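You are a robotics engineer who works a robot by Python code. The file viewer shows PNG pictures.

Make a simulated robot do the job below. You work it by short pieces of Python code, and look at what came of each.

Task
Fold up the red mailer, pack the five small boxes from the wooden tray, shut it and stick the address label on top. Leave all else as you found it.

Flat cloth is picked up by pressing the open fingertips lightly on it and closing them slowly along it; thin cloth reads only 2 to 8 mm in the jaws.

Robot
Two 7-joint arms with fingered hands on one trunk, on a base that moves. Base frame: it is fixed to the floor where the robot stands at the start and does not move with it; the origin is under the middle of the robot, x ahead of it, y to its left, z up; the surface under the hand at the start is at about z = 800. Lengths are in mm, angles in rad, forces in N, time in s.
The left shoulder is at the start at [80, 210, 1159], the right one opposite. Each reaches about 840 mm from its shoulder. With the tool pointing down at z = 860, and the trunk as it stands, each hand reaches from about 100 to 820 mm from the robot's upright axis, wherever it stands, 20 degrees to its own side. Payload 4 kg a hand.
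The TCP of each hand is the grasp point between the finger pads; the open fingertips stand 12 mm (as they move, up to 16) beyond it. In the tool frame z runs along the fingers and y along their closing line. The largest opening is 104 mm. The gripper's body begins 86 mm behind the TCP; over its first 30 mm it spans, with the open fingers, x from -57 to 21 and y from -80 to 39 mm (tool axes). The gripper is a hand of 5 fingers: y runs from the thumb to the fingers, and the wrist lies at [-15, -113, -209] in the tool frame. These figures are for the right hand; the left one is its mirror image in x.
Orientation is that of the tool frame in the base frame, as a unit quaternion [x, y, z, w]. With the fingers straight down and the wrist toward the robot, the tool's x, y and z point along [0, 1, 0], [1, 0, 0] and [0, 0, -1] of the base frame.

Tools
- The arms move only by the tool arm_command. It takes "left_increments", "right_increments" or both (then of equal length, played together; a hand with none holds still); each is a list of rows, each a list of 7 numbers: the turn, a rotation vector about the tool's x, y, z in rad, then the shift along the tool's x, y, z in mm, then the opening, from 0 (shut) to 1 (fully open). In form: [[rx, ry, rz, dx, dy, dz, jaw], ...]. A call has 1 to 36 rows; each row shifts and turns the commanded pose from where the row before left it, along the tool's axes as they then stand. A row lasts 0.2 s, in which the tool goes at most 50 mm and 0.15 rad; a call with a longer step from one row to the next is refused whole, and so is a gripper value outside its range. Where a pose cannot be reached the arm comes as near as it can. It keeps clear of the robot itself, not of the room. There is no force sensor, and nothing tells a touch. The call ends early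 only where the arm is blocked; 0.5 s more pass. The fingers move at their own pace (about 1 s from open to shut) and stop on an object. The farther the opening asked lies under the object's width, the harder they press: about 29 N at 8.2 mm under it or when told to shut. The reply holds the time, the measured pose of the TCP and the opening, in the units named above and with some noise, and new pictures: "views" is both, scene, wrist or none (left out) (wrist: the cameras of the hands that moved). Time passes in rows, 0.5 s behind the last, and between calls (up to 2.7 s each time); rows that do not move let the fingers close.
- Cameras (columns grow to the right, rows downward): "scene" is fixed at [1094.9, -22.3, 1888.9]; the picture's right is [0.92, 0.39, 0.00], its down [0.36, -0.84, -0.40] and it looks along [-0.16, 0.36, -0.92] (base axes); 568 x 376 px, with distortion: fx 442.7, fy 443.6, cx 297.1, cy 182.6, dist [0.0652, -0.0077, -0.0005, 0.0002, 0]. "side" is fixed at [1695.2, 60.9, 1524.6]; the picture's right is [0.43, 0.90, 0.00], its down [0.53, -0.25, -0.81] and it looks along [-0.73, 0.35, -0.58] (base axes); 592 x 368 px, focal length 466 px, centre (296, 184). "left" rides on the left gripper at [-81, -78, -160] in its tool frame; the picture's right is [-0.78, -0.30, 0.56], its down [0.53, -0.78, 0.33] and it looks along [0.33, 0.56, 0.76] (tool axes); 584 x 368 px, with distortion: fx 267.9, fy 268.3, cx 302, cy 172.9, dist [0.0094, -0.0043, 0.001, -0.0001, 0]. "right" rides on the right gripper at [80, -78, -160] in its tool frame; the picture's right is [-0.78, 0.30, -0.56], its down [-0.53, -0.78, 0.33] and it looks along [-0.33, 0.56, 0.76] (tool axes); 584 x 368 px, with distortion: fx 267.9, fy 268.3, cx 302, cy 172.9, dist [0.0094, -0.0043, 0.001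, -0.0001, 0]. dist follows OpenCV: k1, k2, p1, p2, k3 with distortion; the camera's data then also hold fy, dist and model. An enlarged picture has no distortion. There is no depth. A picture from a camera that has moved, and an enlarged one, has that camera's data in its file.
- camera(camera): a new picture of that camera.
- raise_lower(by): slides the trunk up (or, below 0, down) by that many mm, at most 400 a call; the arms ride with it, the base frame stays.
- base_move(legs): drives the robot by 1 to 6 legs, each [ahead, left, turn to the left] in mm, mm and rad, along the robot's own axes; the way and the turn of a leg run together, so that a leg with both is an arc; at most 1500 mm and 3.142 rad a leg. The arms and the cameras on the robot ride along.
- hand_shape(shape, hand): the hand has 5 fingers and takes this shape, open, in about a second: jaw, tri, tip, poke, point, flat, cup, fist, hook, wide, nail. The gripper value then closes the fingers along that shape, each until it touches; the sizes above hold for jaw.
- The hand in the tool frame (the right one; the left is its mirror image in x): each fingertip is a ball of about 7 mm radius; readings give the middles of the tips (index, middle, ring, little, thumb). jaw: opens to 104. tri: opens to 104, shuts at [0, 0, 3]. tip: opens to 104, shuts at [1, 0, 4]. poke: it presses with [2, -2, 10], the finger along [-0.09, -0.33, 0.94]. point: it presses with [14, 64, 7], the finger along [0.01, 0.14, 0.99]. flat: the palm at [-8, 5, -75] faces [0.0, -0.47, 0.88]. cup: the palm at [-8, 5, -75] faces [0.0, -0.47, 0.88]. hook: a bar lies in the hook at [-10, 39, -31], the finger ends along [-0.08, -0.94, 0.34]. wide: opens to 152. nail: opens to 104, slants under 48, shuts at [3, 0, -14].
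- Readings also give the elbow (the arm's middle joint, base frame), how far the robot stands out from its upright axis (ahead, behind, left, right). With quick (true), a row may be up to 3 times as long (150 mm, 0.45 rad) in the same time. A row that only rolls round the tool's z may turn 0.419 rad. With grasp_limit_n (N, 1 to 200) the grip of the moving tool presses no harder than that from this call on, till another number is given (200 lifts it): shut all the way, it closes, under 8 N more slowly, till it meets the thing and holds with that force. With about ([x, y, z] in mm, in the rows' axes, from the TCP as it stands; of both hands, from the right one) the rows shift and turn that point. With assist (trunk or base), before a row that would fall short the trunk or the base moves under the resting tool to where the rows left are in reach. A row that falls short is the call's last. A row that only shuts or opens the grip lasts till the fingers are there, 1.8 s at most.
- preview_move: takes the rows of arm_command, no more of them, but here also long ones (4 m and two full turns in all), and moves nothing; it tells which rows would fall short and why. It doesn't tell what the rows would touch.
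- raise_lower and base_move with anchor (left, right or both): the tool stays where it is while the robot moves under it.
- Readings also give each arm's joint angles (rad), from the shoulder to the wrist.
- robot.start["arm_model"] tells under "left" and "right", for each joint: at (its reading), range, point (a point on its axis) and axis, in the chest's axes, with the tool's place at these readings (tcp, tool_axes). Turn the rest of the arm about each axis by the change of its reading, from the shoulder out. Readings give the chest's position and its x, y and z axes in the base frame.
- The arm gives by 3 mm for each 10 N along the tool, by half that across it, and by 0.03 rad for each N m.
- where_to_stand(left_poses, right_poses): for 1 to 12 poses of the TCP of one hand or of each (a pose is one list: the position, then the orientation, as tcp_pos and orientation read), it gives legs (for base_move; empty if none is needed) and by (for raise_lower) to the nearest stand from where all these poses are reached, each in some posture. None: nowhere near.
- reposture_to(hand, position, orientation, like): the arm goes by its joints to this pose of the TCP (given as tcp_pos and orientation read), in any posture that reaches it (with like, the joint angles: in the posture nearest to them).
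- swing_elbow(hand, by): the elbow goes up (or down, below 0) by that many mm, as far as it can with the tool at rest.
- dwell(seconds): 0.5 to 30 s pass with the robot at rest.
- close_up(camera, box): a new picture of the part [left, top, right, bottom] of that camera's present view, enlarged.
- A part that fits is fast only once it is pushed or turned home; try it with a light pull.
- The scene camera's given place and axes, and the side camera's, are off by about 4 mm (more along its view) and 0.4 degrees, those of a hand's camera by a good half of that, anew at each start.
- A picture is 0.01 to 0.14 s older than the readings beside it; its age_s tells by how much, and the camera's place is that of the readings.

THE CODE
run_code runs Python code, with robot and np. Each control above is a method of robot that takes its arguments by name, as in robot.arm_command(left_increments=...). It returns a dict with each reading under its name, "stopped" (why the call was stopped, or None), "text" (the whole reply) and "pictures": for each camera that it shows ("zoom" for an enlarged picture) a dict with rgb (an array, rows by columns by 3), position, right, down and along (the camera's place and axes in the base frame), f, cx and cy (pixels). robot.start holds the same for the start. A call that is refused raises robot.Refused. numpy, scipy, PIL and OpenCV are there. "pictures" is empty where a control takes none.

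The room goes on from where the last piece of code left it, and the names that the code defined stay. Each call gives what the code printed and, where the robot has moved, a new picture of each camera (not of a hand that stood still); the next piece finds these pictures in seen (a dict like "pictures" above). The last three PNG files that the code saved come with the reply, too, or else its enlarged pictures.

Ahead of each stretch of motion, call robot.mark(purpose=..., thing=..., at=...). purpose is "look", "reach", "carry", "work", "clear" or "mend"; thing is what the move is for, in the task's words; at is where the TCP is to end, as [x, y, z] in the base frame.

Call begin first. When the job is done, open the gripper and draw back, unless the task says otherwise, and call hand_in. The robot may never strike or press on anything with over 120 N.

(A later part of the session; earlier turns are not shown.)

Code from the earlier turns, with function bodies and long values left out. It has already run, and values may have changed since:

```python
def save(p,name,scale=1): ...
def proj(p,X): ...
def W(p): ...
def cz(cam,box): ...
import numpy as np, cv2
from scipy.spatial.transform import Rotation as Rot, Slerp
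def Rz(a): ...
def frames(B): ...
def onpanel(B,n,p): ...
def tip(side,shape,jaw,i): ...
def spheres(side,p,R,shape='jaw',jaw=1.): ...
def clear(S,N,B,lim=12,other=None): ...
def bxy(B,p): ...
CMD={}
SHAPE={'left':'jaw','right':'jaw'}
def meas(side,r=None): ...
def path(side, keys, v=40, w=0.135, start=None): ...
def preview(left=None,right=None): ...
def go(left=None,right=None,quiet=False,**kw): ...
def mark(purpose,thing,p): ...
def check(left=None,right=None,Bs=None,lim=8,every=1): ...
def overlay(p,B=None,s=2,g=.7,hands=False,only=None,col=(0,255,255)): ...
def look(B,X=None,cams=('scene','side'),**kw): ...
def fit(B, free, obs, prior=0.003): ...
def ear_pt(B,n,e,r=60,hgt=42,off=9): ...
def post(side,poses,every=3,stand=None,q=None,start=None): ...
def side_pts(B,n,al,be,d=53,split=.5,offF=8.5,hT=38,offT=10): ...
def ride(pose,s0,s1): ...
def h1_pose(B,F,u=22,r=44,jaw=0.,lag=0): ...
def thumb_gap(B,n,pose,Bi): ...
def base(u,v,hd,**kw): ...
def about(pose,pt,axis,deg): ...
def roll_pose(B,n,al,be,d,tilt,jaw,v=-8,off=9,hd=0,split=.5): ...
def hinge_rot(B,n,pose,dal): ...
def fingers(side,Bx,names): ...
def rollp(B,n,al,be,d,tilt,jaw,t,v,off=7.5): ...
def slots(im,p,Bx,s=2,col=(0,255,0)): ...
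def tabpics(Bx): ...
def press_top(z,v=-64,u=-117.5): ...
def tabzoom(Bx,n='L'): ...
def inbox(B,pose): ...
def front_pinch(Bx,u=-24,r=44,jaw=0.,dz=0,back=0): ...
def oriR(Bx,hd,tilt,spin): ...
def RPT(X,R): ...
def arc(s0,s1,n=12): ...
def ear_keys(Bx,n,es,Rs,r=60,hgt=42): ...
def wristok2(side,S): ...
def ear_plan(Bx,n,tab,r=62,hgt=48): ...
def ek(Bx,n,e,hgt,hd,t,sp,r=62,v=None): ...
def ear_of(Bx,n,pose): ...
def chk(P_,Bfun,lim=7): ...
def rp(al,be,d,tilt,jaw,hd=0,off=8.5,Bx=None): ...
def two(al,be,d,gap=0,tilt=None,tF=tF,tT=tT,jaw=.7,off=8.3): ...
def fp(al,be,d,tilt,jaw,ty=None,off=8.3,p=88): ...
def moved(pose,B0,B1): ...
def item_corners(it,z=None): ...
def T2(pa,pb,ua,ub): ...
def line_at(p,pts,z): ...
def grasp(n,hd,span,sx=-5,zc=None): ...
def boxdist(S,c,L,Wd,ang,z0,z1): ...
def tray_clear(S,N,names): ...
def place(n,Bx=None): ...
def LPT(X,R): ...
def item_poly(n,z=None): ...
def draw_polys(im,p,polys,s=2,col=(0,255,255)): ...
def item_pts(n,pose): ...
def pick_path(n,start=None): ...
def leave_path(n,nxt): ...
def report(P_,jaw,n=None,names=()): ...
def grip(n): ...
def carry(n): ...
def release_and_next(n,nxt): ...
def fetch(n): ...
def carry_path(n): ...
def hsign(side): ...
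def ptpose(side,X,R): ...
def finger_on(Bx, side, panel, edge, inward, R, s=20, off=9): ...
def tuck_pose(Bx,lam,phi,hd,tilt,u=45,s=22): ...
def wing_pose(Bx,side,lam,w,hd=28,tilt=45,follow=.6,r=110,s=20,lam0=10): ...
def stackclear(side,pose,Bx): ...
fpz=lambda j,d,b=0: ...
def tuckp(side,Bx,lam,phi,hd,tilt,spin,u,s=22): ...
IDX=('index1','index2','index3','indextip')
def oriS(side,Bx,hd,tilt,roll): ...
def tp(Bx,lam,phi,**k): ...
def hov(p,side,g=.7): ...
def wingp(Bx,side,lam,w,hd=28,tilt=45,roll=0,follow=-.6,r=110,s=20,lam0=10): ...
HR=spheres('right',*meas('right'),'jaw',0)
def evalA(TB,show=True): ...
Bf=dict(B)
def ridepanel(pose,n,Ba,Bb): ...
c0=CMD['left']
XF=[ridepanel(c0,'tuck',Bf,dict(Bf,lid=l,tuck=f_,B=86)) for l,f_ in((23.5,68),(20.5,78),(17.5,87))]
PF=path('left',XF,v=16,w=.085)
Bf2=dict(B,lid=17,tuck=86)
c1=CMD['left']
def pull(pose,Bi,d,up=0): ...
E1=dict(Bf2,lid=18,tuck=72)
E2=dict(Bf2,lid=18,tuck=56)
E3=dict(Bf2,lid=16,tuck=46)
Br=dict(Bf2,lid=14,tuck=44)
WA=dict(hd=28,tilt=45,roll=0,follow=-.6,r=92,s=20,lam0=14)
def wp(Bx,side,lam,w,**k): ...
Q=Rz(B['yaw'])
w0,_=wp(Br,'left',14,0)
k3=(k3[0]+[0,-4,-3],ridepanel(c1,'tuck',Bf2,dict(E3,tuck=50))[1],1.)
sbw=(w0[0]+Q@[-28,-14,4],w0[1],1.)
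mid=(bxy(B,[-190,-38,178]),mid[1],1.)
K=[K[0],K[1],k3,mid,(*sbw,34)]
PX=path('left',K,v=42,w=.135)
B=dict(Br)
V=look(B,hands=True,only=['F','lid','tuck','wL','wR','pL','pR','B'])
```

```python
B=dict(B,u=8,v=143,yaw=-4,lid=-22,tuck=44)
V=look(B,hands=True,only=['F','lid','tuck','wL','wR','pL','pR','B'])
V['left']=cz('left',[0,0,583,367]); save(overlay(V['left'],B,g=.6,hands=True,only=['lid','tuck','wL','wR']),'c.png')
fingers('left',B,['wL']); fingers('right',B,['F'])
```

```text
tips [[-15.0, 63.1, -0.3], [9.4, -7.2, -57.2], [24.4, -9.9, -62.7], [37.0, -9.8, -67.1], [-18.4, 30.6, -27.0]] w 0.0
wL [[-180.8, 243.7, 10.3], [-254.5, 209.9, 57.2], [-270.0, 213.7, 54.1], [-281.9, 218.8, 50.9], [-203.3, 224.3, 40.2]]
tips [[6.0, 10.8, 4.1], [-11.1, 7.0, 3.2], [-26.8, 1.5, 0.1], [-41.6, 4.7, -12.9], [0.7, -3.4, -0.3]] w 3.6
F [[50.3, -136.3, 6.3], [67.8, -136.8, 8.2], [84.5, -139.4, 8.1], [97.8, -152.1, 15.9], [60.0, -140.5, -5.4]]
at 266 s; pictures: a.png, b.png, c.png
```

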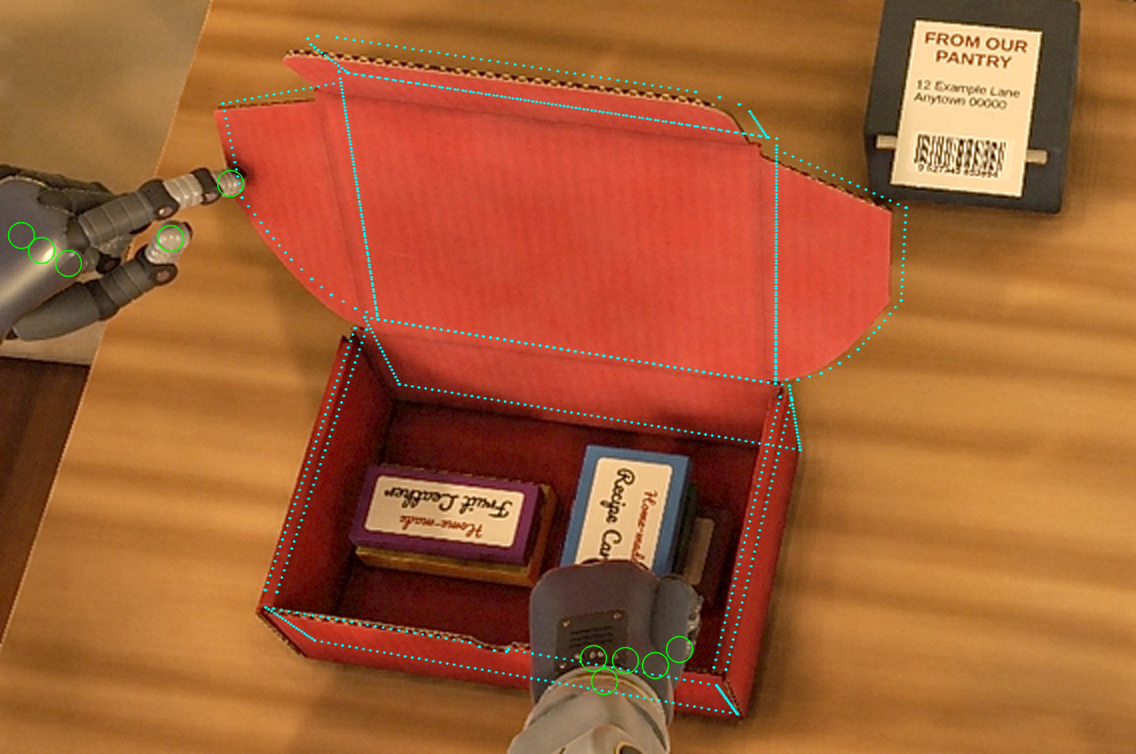

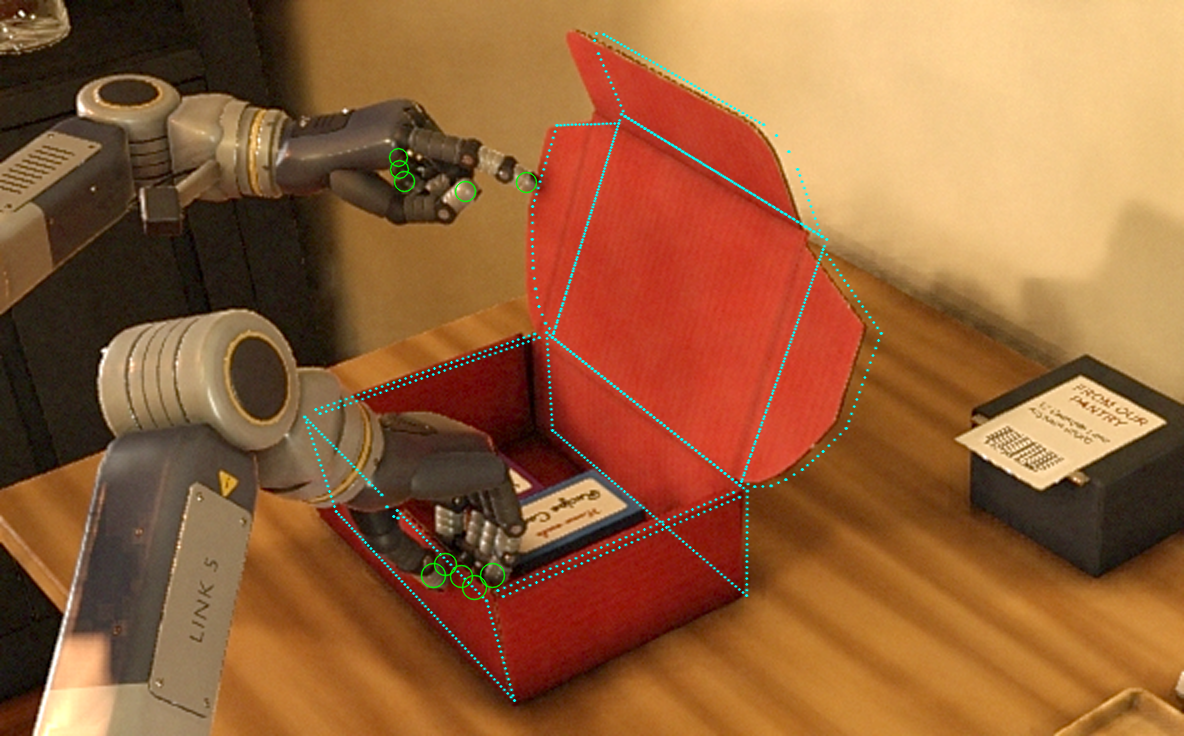

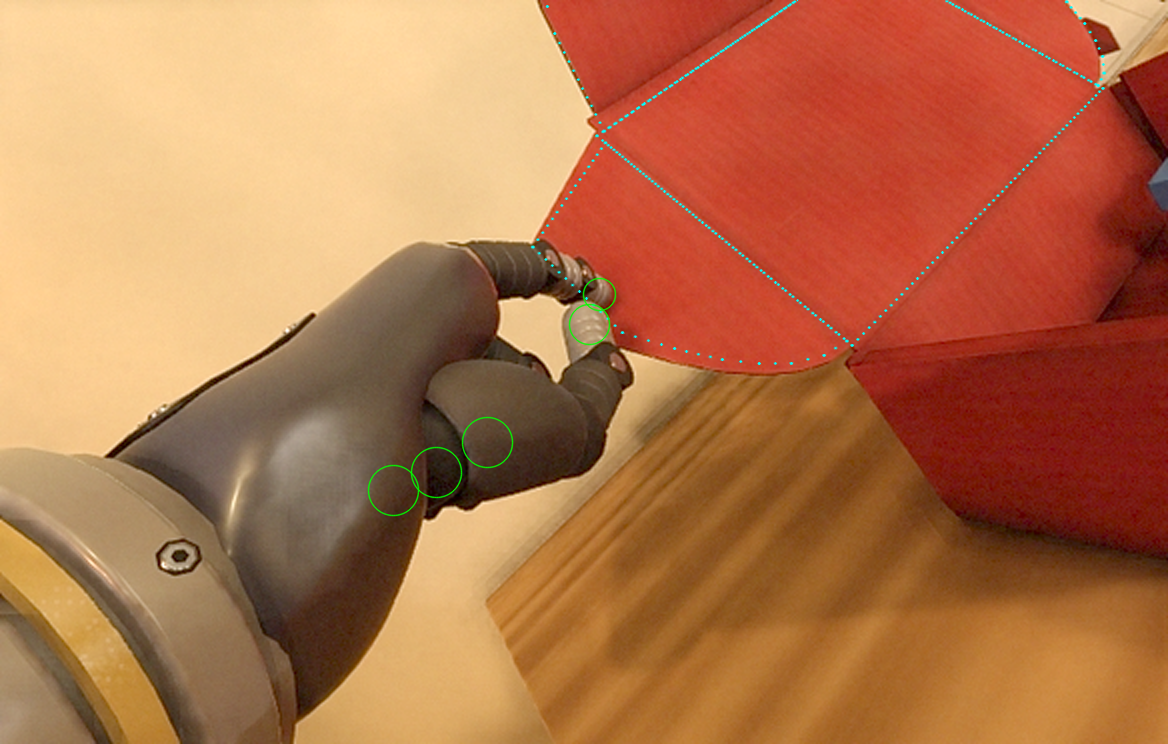

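```python
s_,d_,l_=V['scene'],V['side'],V['left']
obs=[(s_,'wL',(-182,287),(215,109)),(s_,'wR',(182,287),(891,208)),(s_,'wR',(182,228),(889,301)),(s_,'lid',(114.5,317.3),(761,146)),(s_,'lid',(-114.5,317.3),(315,88)),(s_,'F',(-122.3,-158),(260,611)),(s_,'F',(122.3,-158),(717,678)),(s_,'base',(-125.3,-83),(305,657)),(s_,'base',(125.3,-83),(746,717)),
     (d_,'base',(125.3,-83),(521,701)),(d_,'base',(125.3,83),(745,589)),(d_,'wR',(182,287),(865,323)),(d_,'wR',(182,228),(838,420)),(d_,'wL',(-182,287),(547,129)),(d_,'lid',(114.5,317.3),(806,234)),(l_,'lid',(-114.5,317.3),(587,121)),(l_,'wL',(-182,287),(536,238))]
B=fit(dict(B,lid=-19,yaw=-2),['u','v','yaw','lid','B','wL','wR','F'],obs)
for ph in(40,45,50,55):
    Bi=dict(B,tuck=ph); print(ph,[((proj(p_,W(onpanel(Bi,'tuck',(u_,388,0))))[0]+.5)*2-.5).round().tolist() for p_,u_ in((s_,-20),(s_,40),(d_,-80),(d_,0))])
B['tuck']=48
save(overlay(s_,B,only=['lid','tuck','wL','wR','B','F']),'a.png'); save(overlay(d_,B,only=['lid','tuck','wL','wR','B','F']),'b.png')
fingers('left',B,['wL'])
```

```text
{'u': 5.8, 'v': 140.0, 'yaw': -2.2, 'lid': -18.3, 'B': 85.8, 'wL': -11.0, 'wR': -0.3, 'F': 87.6} res mm [1.8 1.3 0.8 1.1 1.  2.5 1.1 1.8 1.9 3.6 2.8 1.6 1.  2.1 1.3 1.9 8.1]
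40 [[452.0, 72.0], [577.0, 87.0], [584.0, 33.0], [657.0, 72.0]]
45 [[450.0, 85.0], [575.0, 100.0], [577.0, 39.0], [649.0, 77.0]]
50 [[449.0, 98.0], [574.0, 113.0], [569.0, 45.0], [641.0, 84.0]]
55 [[447.0, 111.0], [572.0, 127.0], [562.0, 52.0], [634.0, 91.0]]
tips [[-15.0, 63.1, -0.3], [9.4, -7.2, -57.2], [24.4, -9.9, -62.7], [37.0, -9.8, -67.1], [-18.4, 30.6, -27.0]] w 0.0
wL [[-174.4, 247.5, 8.9], [-239.5, 217.5, 69.3], [-255.2, 221.2, 68.5], [-267.5, 226.3, 67.0], [-191.8, 230.2, 43.3]]
at 266 s; pictures: a.png, b.png
```

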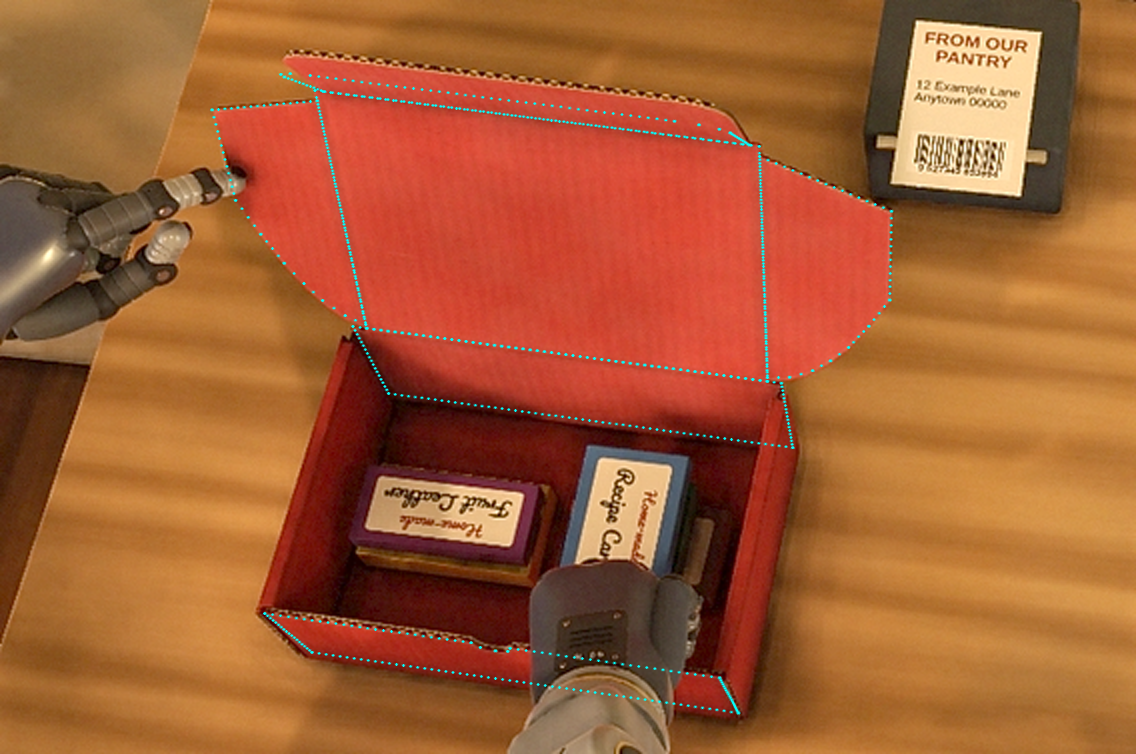

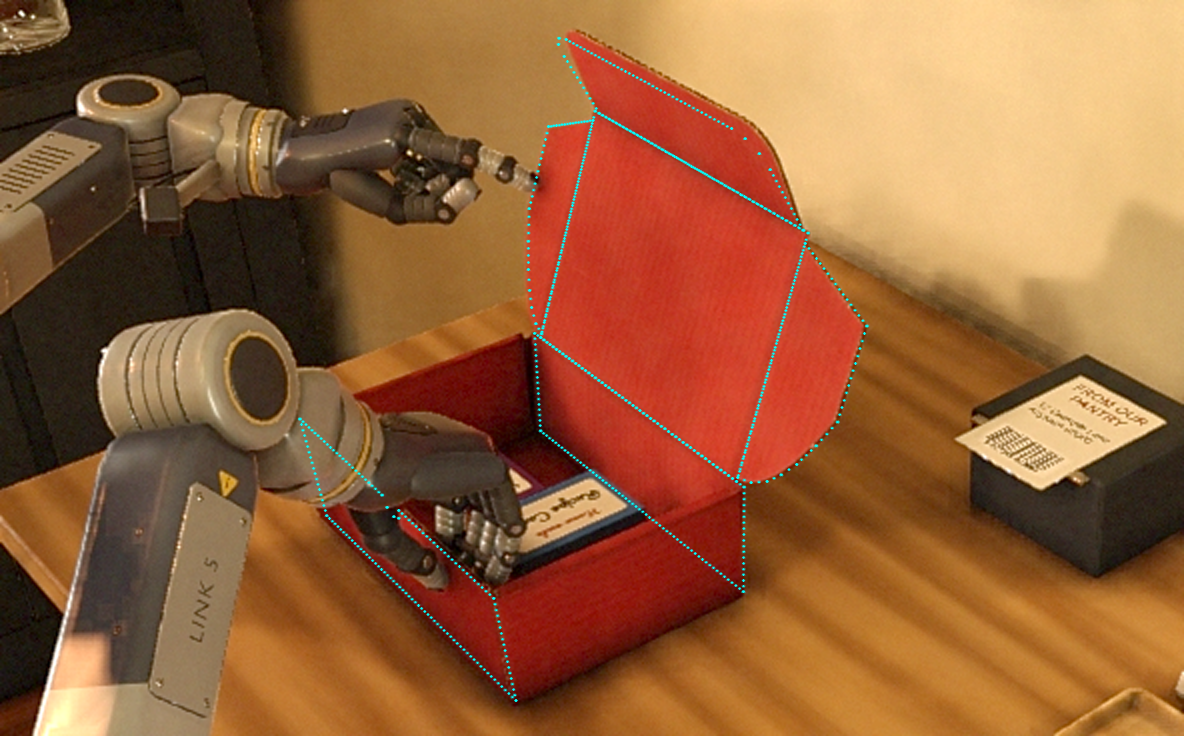

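```python
B['tuck']=39; Q=Rz(B['yaw'])
pm,Rm=meas('left'); T=CMD['left'][0]+CMD['left'][1]@tip('left','point',1,0); print((T-[B['u'],B['v'],0])@Q)
Br=dict(B,lid=-3,wL=-4); WA['lam0']=4
w0,_=wp(Br,'left',-3,-4); T0=w0[0]+w0[1]@tip('left','point',1,0); print((T0-[B['u'],B['v'],0])@Q)
Rm1=Slerp([0,1],Rot.from_matrix([CMD['left'][1],w0[1]]))(.5).as_matrix()
K=[LPT(T+Q@[-8,-14,1],Rm1),LPT(np.r_[(T+Q@[-25,-20,0])[:2],T[2]+2],w0[1])]
PX=path('left',K,v=12,w=.1); print(len(PX)); check(PX[-1:],None,Br,lim=25)
mark('mend','red mailer left wing',PX[-1][0]); go(PX)
B=dict(Br)
V=look(B,hands=True,only=['F','lid','tuck','wL','wR','pL','pR','B'])
V['left']=cz('left',[0,0,583,367]); save(overlay(V['left'],B,g=.6,hands=True,only=['lid','tuck','wL','wR']),'c.png')
```

```text
[-176.5  126.3  161.7]
[-182.3  121.8  157.5]
3
0 left [-226.4  225.3  114.8] {'wL': (11.5, 'indextip')}
left at [-225.5  224.8  113. ] off [ 0.9 -0.4 -1.8] rot 0.004 w 0.0 q [0.54, 0.69, 0.1, 1.0, 1.37, -1.16, -1.45] elbow [-183.1 -207.5  111.2]
right at [61.7 50.8 60. ] off [-0.3 -1.1  1.4] rot 0.005 w 3.8 q [-0.43, 0.48, -0.28, 1.66, -0.18, -1.47, 0.43] elbow [ 283.4 -248.    82.8]
clock 267.5 stand [ 114.2 -438.6   90.1   -0.7]
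at 267 s; pictures: scene, left, side, a.png, b.png, c.png
```

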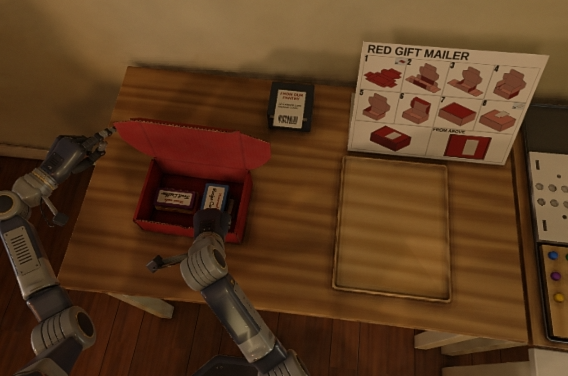

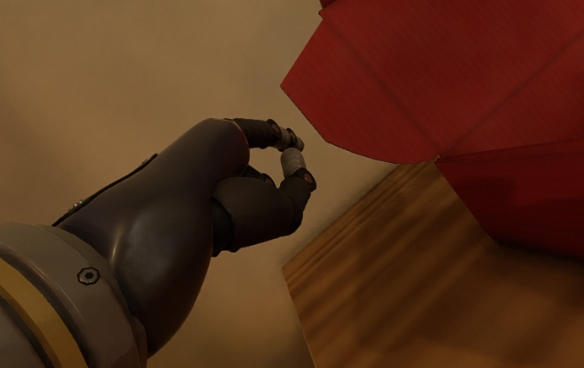

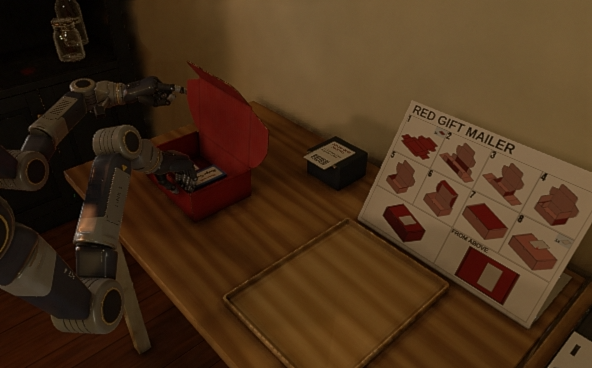

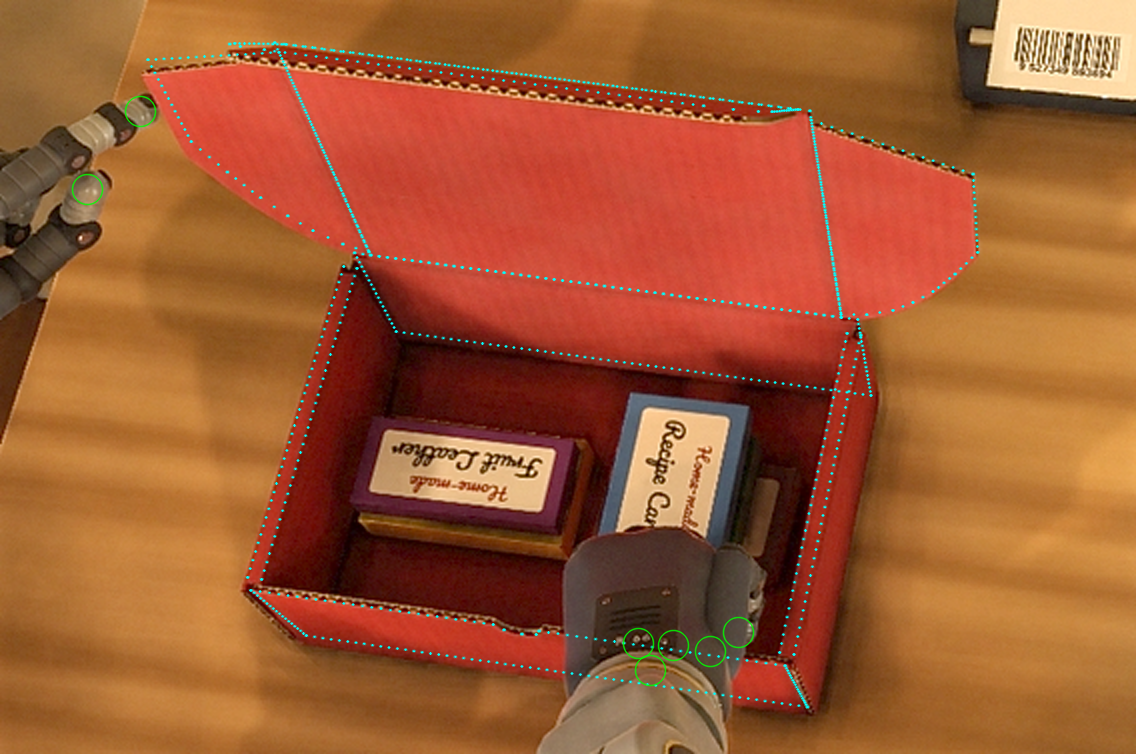

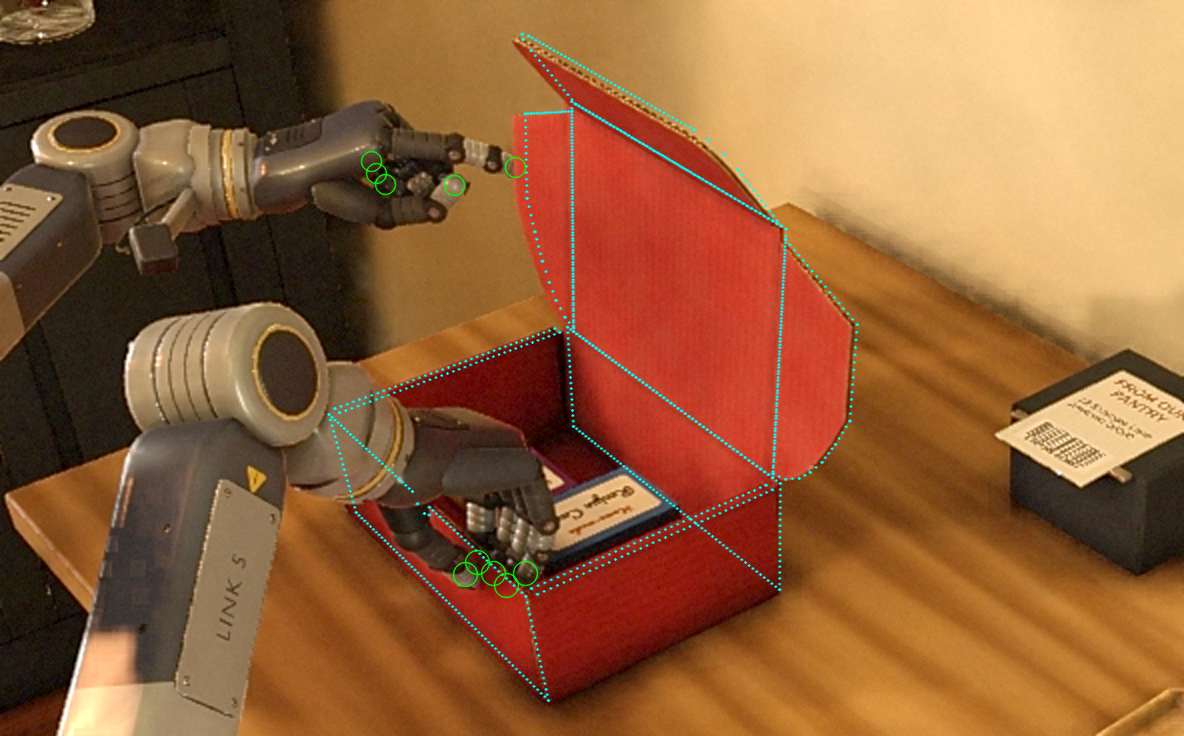

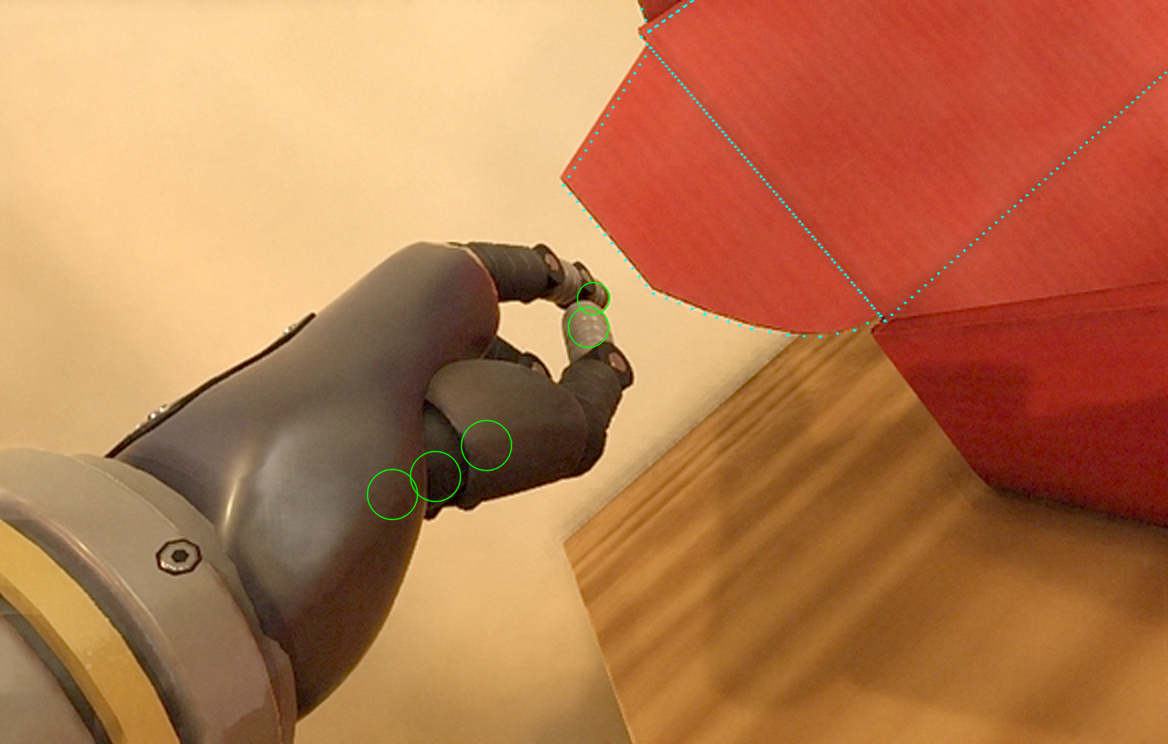

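```python
B=dict(B,lid=-2.3,wL=0,tuck=40,u=5.3,v=139.6,yaw=-2.0); B0=dict(B)
WA=dict(hd=28,tilt=45,roll=0,follow=-.4,r=90,s=22,lam0=4)
TL=[(-2.3,0),(4,7),(9,20),(11,45),(11,70),(10,103)]
XL=[wp(B0,'left',l,w) for l,w in TL]
for x,Bi in XL:
    S,N=spheres('left',x[0],x[1],'point',1); keep=[i for i,n in enumerate(N) if n not in IDX]; print(x[0],clear(S[keep],[N[i] for i in keep],Bi,22,HR))
Q=Rz(B['yaw']); pre=(XL[0][0][0]+Q@[-6,1,0],XL[0][0][1],1.)
Pa=path('left',[(*pre,14),(*XL[0][0],8)]); Pb=path('left',[(*XL[1][0],11),(*XL[2][0],13),(*XL[3][0],14)],start=XL[0][0])
check(Pa,None,B0,lim=6)
mark('work','red mailer left wing',Pb[-1][0]); go(Pa+Pb)
B=XL[3][1]
V=look(B,hands=True,only=['F','lid','tuck','wL','wR','pL','pR','B'])
V['left']=cz('left',[0,0,583,367]); save(overlay(V['left'],B,g=.6,hands=True,only=['lid','tuck','wL','wR']),'c.png')
fingers('left',B,['wL'])
```

```text
[-207.   232.7  106.7] {'wL': (15.3, 'thumbtip')}
[-207.   212.3  108.5] {'wL': (17.2, 'thumbtip')}
[-204.1  187.9  107.3] {'wL': (18.4, 'thumbtip')}
[-189.3  159.2  103.7] {'wL': (18.8, 'thumbtip')}
[-169.2  142.6  101.8] {'wL': (21.5, 'thumbtip')}
[-140.3  136.5  102.2] {}
1 left [-212.3  233.9  106.7] {'wL': (4.9, 'index2')}
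2 left [-207.   232.7  106.7] {'wL': (0.2, 'index2')}
left at [-191.4  158.9  101.8] off [-2.2 -0.3 -1.9] rot 0.009 w 0.0 q [0.55, 0.47, 0.07, 1.38, 1.23, -1.22, -1.18] elbow [-149.9 -260.6   80.3]
right at [63.  51.6 60.5] off [ 1.  -0.2  1.9] rot 0.008 w 3.0 q [-0.43, 0.48, -0.28, 1.66, -0.18, -1.47, 0.43] elbow [ 283.4 -248.    82.8]
clock 269.9 stand [ 114.2 -438.6   90.1   -0.7]
tips [[-14.0, 62.0, -0.1], [9.4, -7.2, -57.2], [24.4, -9.9, -62.7], [37.0, -9.8, -67.1], [-18.4, 30.6, -27.0]] w 0.0
wL [[-172.6, 228.4, -13.0], [-265.2, 231.3, -8.3], [-275.0, 232.8, -21.1], [-281.3, 235.3, -32.5], [-210.7, 231.8, 3.5]]
at 270 s; pictures: scene, left, side, a.png, b.png, c.png
```

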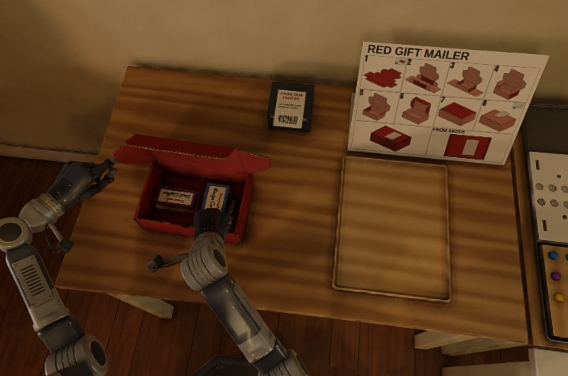

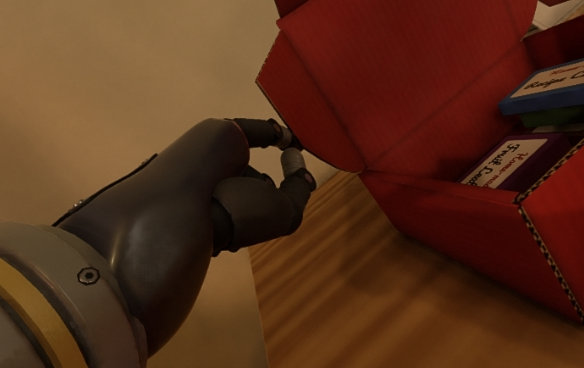

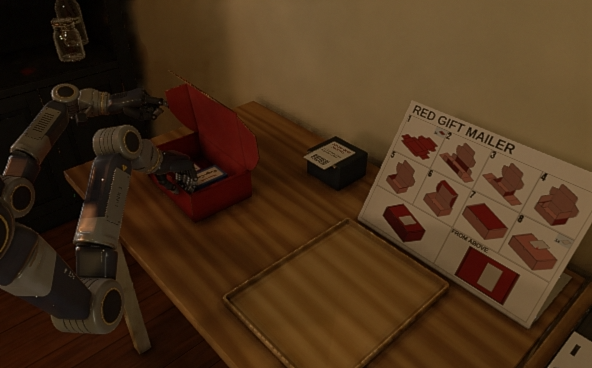

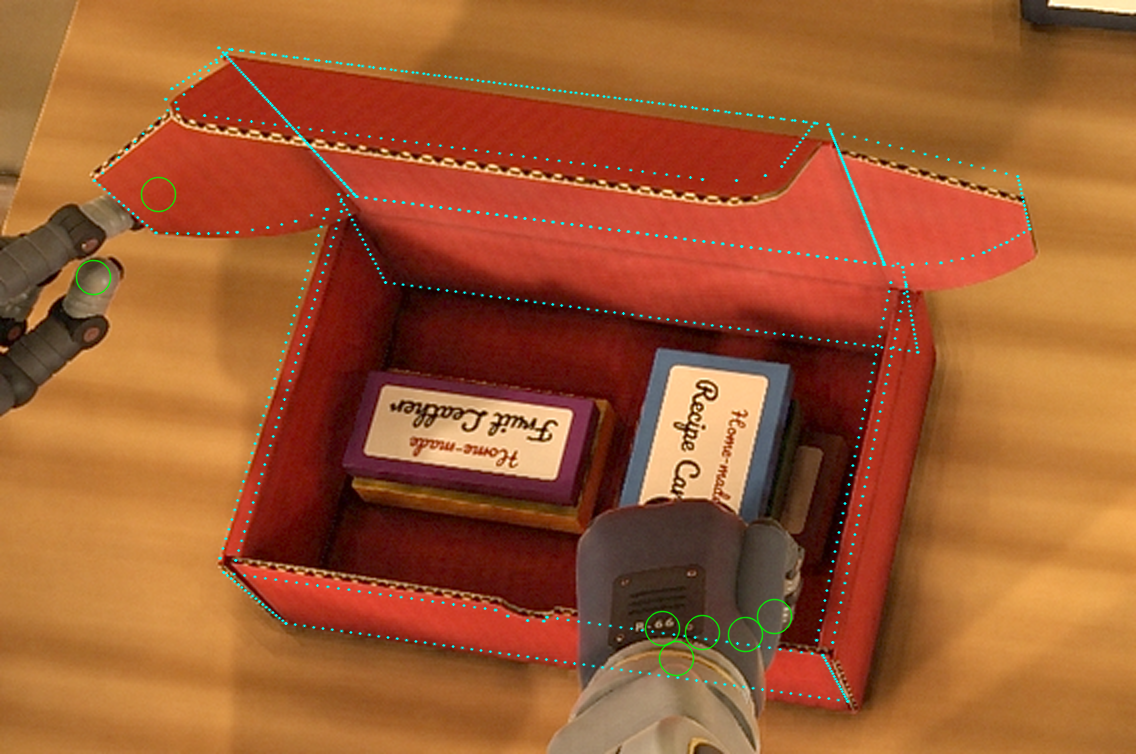

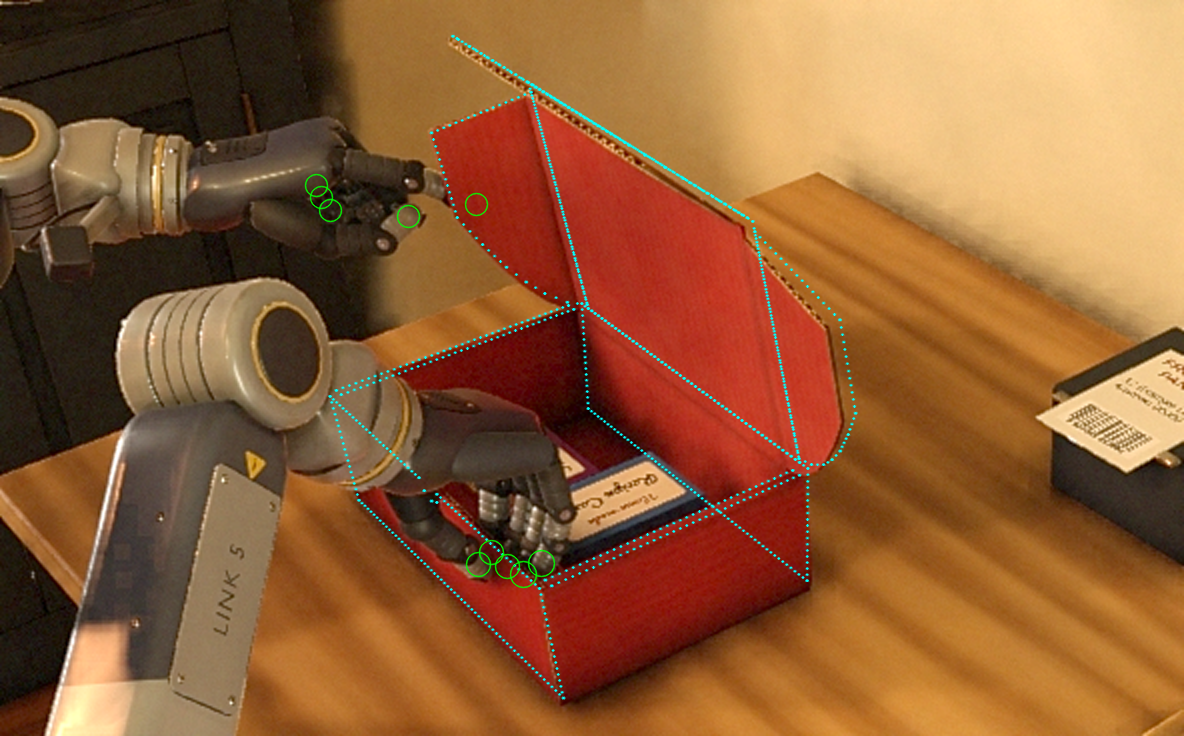

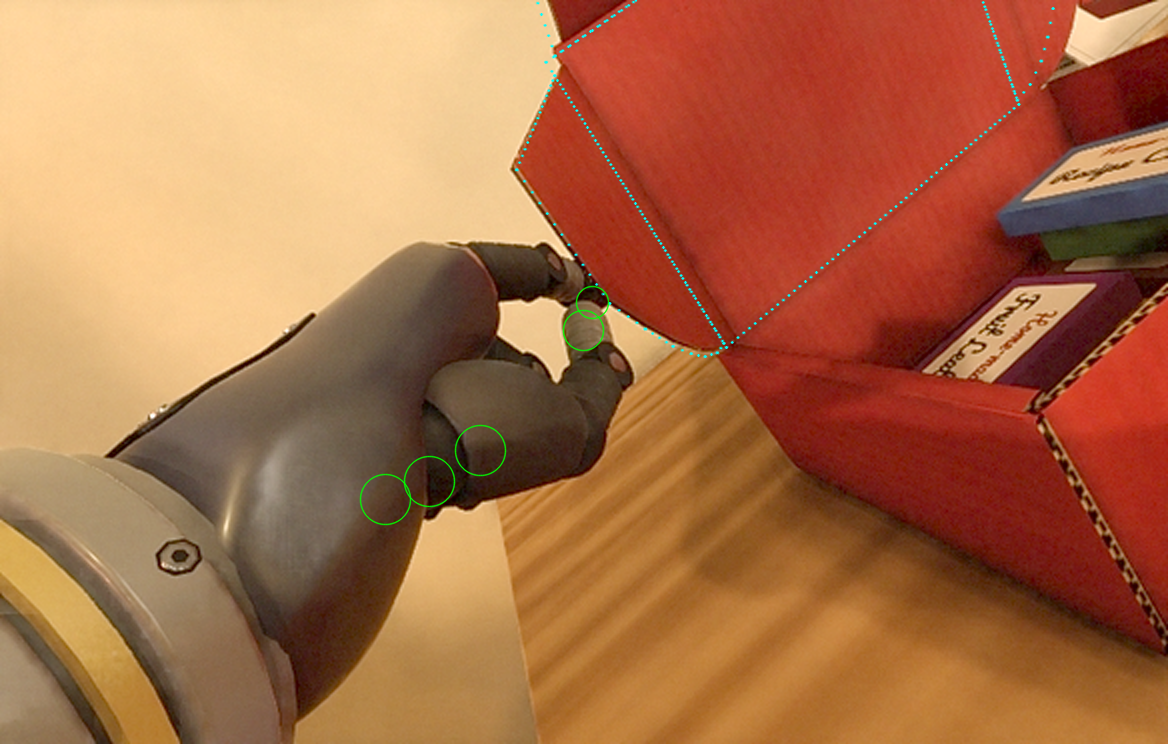

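```python
s_,d_,l_=V['scene'],V['side'],V['left']
obs=[(s_,'wL',(-182,287),(93,178)),(s_,'wR',(182,287),(1023,201)),(s_,'wR',(182,228),(1036,258)),(s_,'lid',(114.5,317.3),(827,142)),(s_,'lid',(-114.5,317.3),(232,56)),(s_,'F',(-122.3,-158),(231,561)),(s_,'F',(122.3,-158),(824,654)),(s_,'base',(125.3,-83),(858,709)),
     (d_,'base',(125.3,-83),(565,702)),(d_,'base',(125.3,83),(810,589)),(d_,'wR',(182,287),(826,326)),(d_,'wL',(-182,287),(431,131)),(d_,'lid',(114.5,317.3),(745,228)),(l_,'lid',(-114.5,317.3),(553,47)),(l_,'wL',(-182,287),(513,168))]
B=fit(dict(B,wL=38),['u','v','yaw','lid','B','wL','wR','F'],obs); fingers('left',B,['wL'])
B0=dict(B,B=88); lam=B['lid']+B['B']-88
XL=[wp(B0,'left',l,w,r=93) for l,w in((lam,60),(lam-1,82),(lam-2,106))]
for x,Bi in XL:
    S,N=spheres('left',x[0],x[1],'point',1); keep=[i for i,n in enumerate(N) if n not in IDX]; print(x[0],clear(S[keep],[N[i] for i in keep],Bi,22,HR))
Pb=path('left',[x for x,_ in XL],v=15)
mark('work','red mailer left wing',Pb[-1][0]); go(Pb)
B=dict(XL[-1][1],wL=100)
V=look(B,hands=True,only=['F','lid','tuck','wL','wR','pL','pR','B'])
V['left']=cz('left',[0,0,583,367]); save(overlay(V['left'],B,g=.6,hands=True,only=['lid','tuck','wL','wR']),'c.png')
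fingers('left',B,['wL'])
```

```text
{'u': 8.3, 'v': 140.2, 'yaw': -3.0, 'lid': 3.5, 'B': 92.4, 'wL': 40.8, 'wR': 1.0, 'F': 89.0} res mm [0.1 0.5 0.8 2.7 2.3 0.3 0.9 0.8 2.  3.1 1.6 0.7 0.5 2.  0.7]
tips [[-14.0, 62.0, -0.1], [9.4, -7.2, -57.2], [24.4, -9.9, -62.7], [37.0, -9.8, -67.1], [-18.4, 30.6, -27.0]] w 0.0
wL [[-173.6, 227.2, -14.2], [-265.4, 229.0, -1.2], [-276.3, 230.7, -13.0], [-283.7, 233.3, -23.8], [-210.0, 230.0, 5.7]]
[-173.2  151.1  106.2] {'wL': (18.8, 'thumbtip')}
[-156.2  142.4  106.3] {}
[-134.8  141.   107.2] {}
left at [-135.2  139.9  105.8] off [-0.4 -1.  -1.4] rot 0.007 w 96.0 q [0.47, 0.33, 0.04, 1.55, 1.23, -1.14, -1.14] elbow [-123.4 -294.1   67.6]
right at [63.  51.5 60.5] off [ 1.  -0.3  1.9] rot 0.005 w 3.0 q [-0.43, 0.48, -0.28, 1.66, -0.18, -1.47, 0.43] elbow [ 283.4 -248.    82.8]
clock 271.4 stand [ 114.2 -438.6   90.1   -0.7]
tips [[-12.7, 62.7, -0.4], [9.4, -7.2, -57.2], [24.4, -9.9, -62.7], [37.0, -9.8, -67.1], [-18.4, 30.6, -27.0]] w 96.0
wL [[-167.4, 233.7, -6.4], [-224.9, 229.8, -79.1], [-220.0, 231.5, -94.4], [-214.4, 234.3, -106.2], [-203.8, 233.0, -27.5]]
at 271 s; pictures: scene, left, side, a.png, b.png, c.png
```

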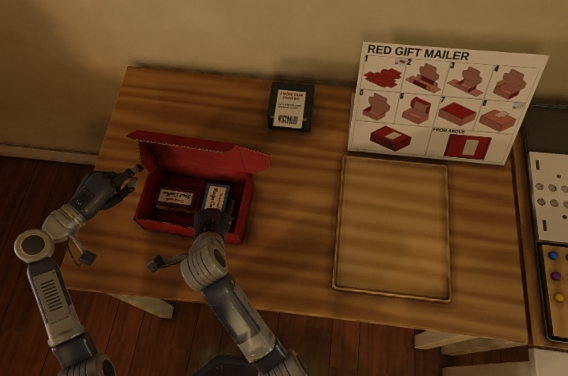

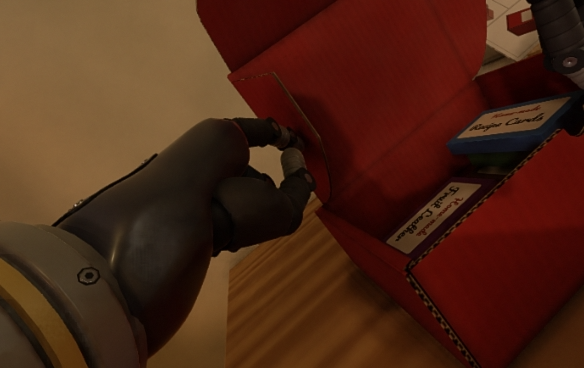

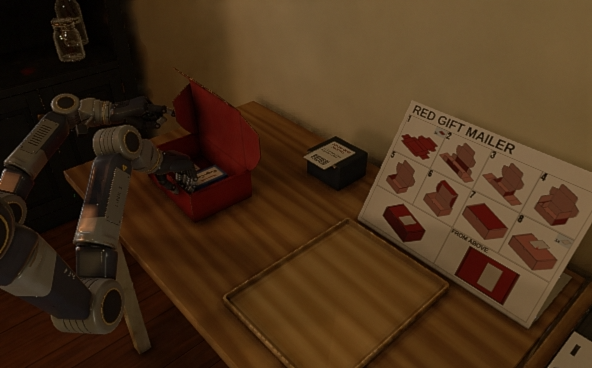

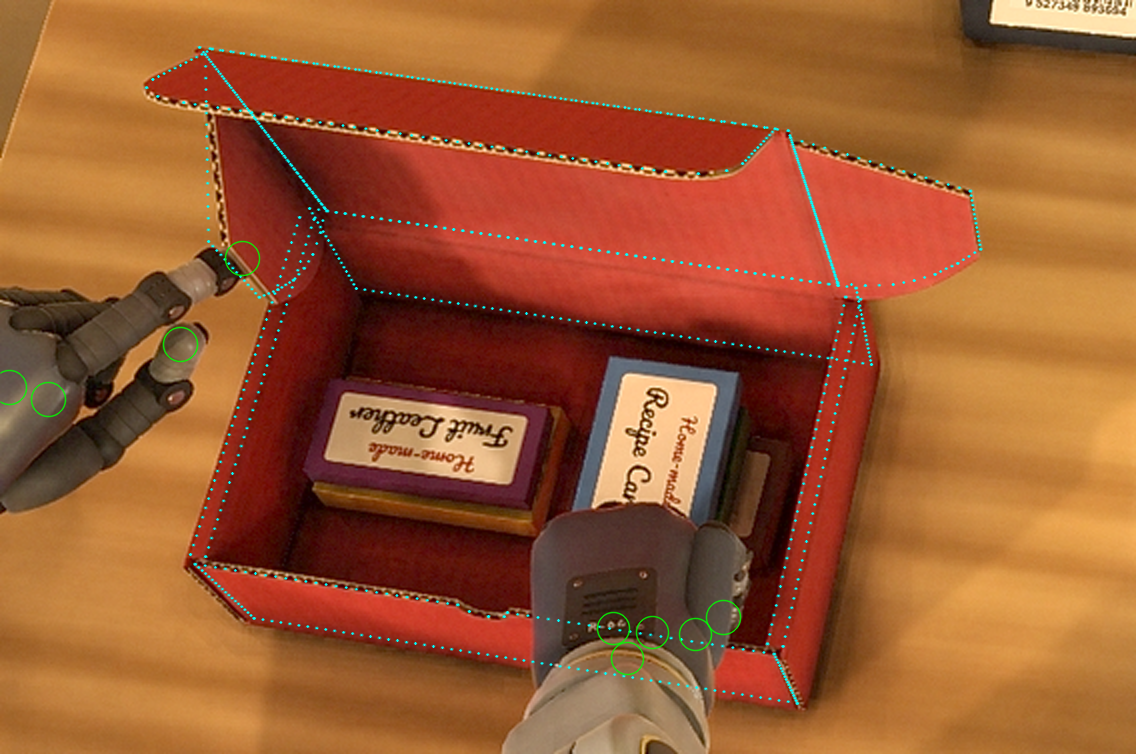

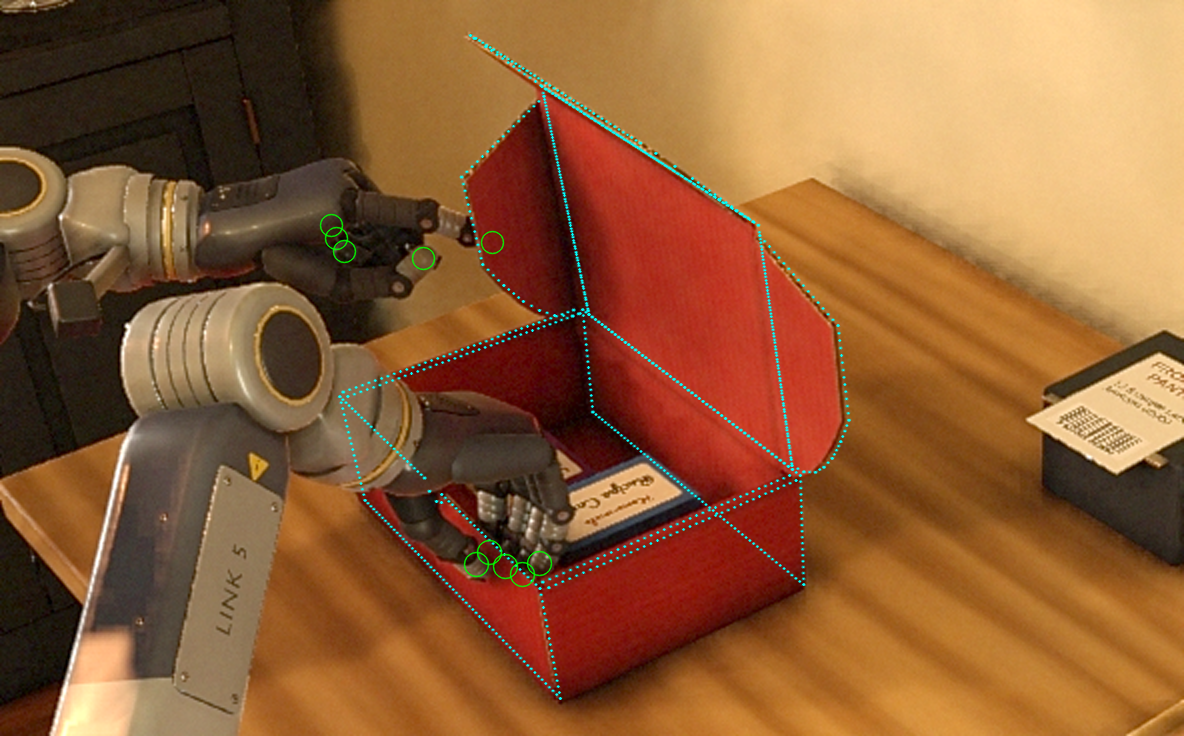

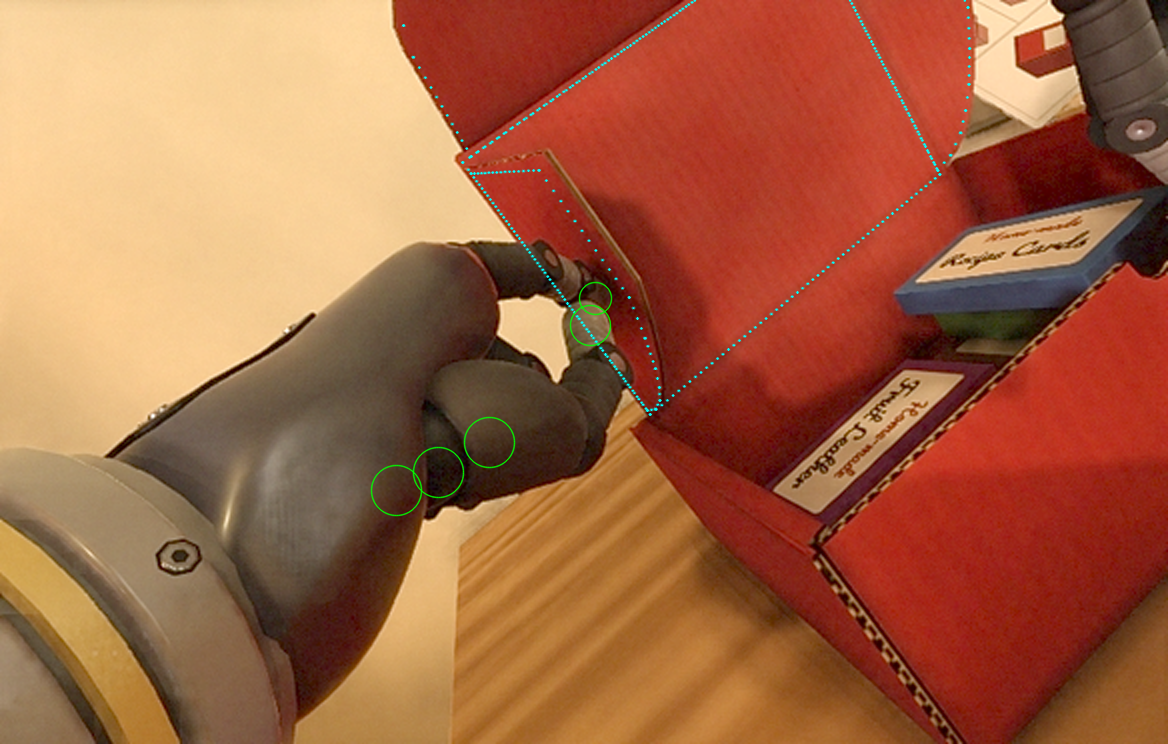

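```python
B=dict(B,wL=105,F=88,u=7.8,v=139.6,yaw=-2.7); B0=dict(B); Q=Rz(B['yaw'])
p,R,_=CMD['right']; p=p+[0,0,1.5]
for j in(.12,.16,.2): print(j,stackclear('right',(p,R,j),B),clear(*spheres('right',p,R,'jaw',j),B,12))
wR0,_=wp(B0,'right',3,0); sbR=(wR0[0]+Q@[30,-22,6],wR0[1],1.)
up=(p+[0,-1,48],R,.22); Rm1=Slerp([0,1],Rot.from_matrix([R,sbR[1]]))(.45).as_matrix()
out=(np.array([135,62,138.]),Rm1,.55)
PR1=path('right',[(p+[0,0,16],R,.17,14),(*up,26),(*out,40)],start=(p,R,.16))
for x in PR1: print(x[0],round(x[2],2),stackclear('right',x,B),clear(*spheres('right',x[0],x[1],'jaw',x[2]),B,14))
SHAPE['right']='point'
PR2=path('right',[(np.array([228,140,122.]),Slerp([0,1],Rot.from_matrix([Rm1,sbR[1]]))(.75).as_matrix(),1.),(*sbR,30)],start=(out[0],out[1],1.),v=44)
print('point'); print(clear(*spheres('right',out[0],out[1],'point',1),B,40))
for x in PR2: print(x[0],clear(*spheres('right',x[0],x[1],'point',1),B,25))
SHAPE['right']='jaw'
post('right',PR1+PR2); preview(None,PR1+PR2)
```

```text
0.12 (9.0, 'ring2') {'F': (0.7, 'indextip')}
0.16 (8.4, 'ring3') {'F': (2.7, 'indextip')}
0.2 (6.8, 'ring3') {'F': (4.6, 'indextip')}
[62.  51.8 72.8] 0.17 (17.6, 'ringtip') {'F': (3.5, 'indextip')}
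[62.  51.1 96.9] 0.2 (36.2, 'middletip') {'F': (12.6, 'indextip')}
[ 66.   51.4 116.6] 0.29 (53.8, 'middletip') {}
[ 92.2  55.3 130.5] 0.42 (70.2, 'middletip') {}
[135.  62. 138.] 0.55 (89.5, 'indextip') {}
point
{}
[169.7  87.7 132.8] {}
[199.1 111.8 127.8] {}
[222.9 134.5 123.1] {'wR': (24.4, 'indextip')}
[241.4 155.7 118.7] {'wR': (13.0, 'indextip')}
[255.  175.1 114.6] {'wR': (21.1, 'indextip')}
  right 0 [-0.43, 0.51, -0.28, 1.68, -0.17, -1.5, 0.41] elbow [ 277. -240.   87.] wrist [110. -71. 271.] err 0.0
  right 3 [-0.34, 0.45, -0.27, 1.9, -0.14, -1.45, 0.29] elbow [ 293. -253.   79.] wrist [159. -98. 300.] err 0.0
  right 6 [-0.01, 0.21, -0.11, 1.93, 0.33, -0.95, -0.25] elbow [ 327. -316.   61.] wrist [294. -76. 240.] err 0.0
  right 9 [0.17, 0.27, -0.06, 1.64, 0.92, -0.71, -0.85] elbow [ 337. -301.   64.] wrist [366. -25. 181.] err 0.0
10 rows: every row is in reach
at 271 s; pictures: scene, side
```

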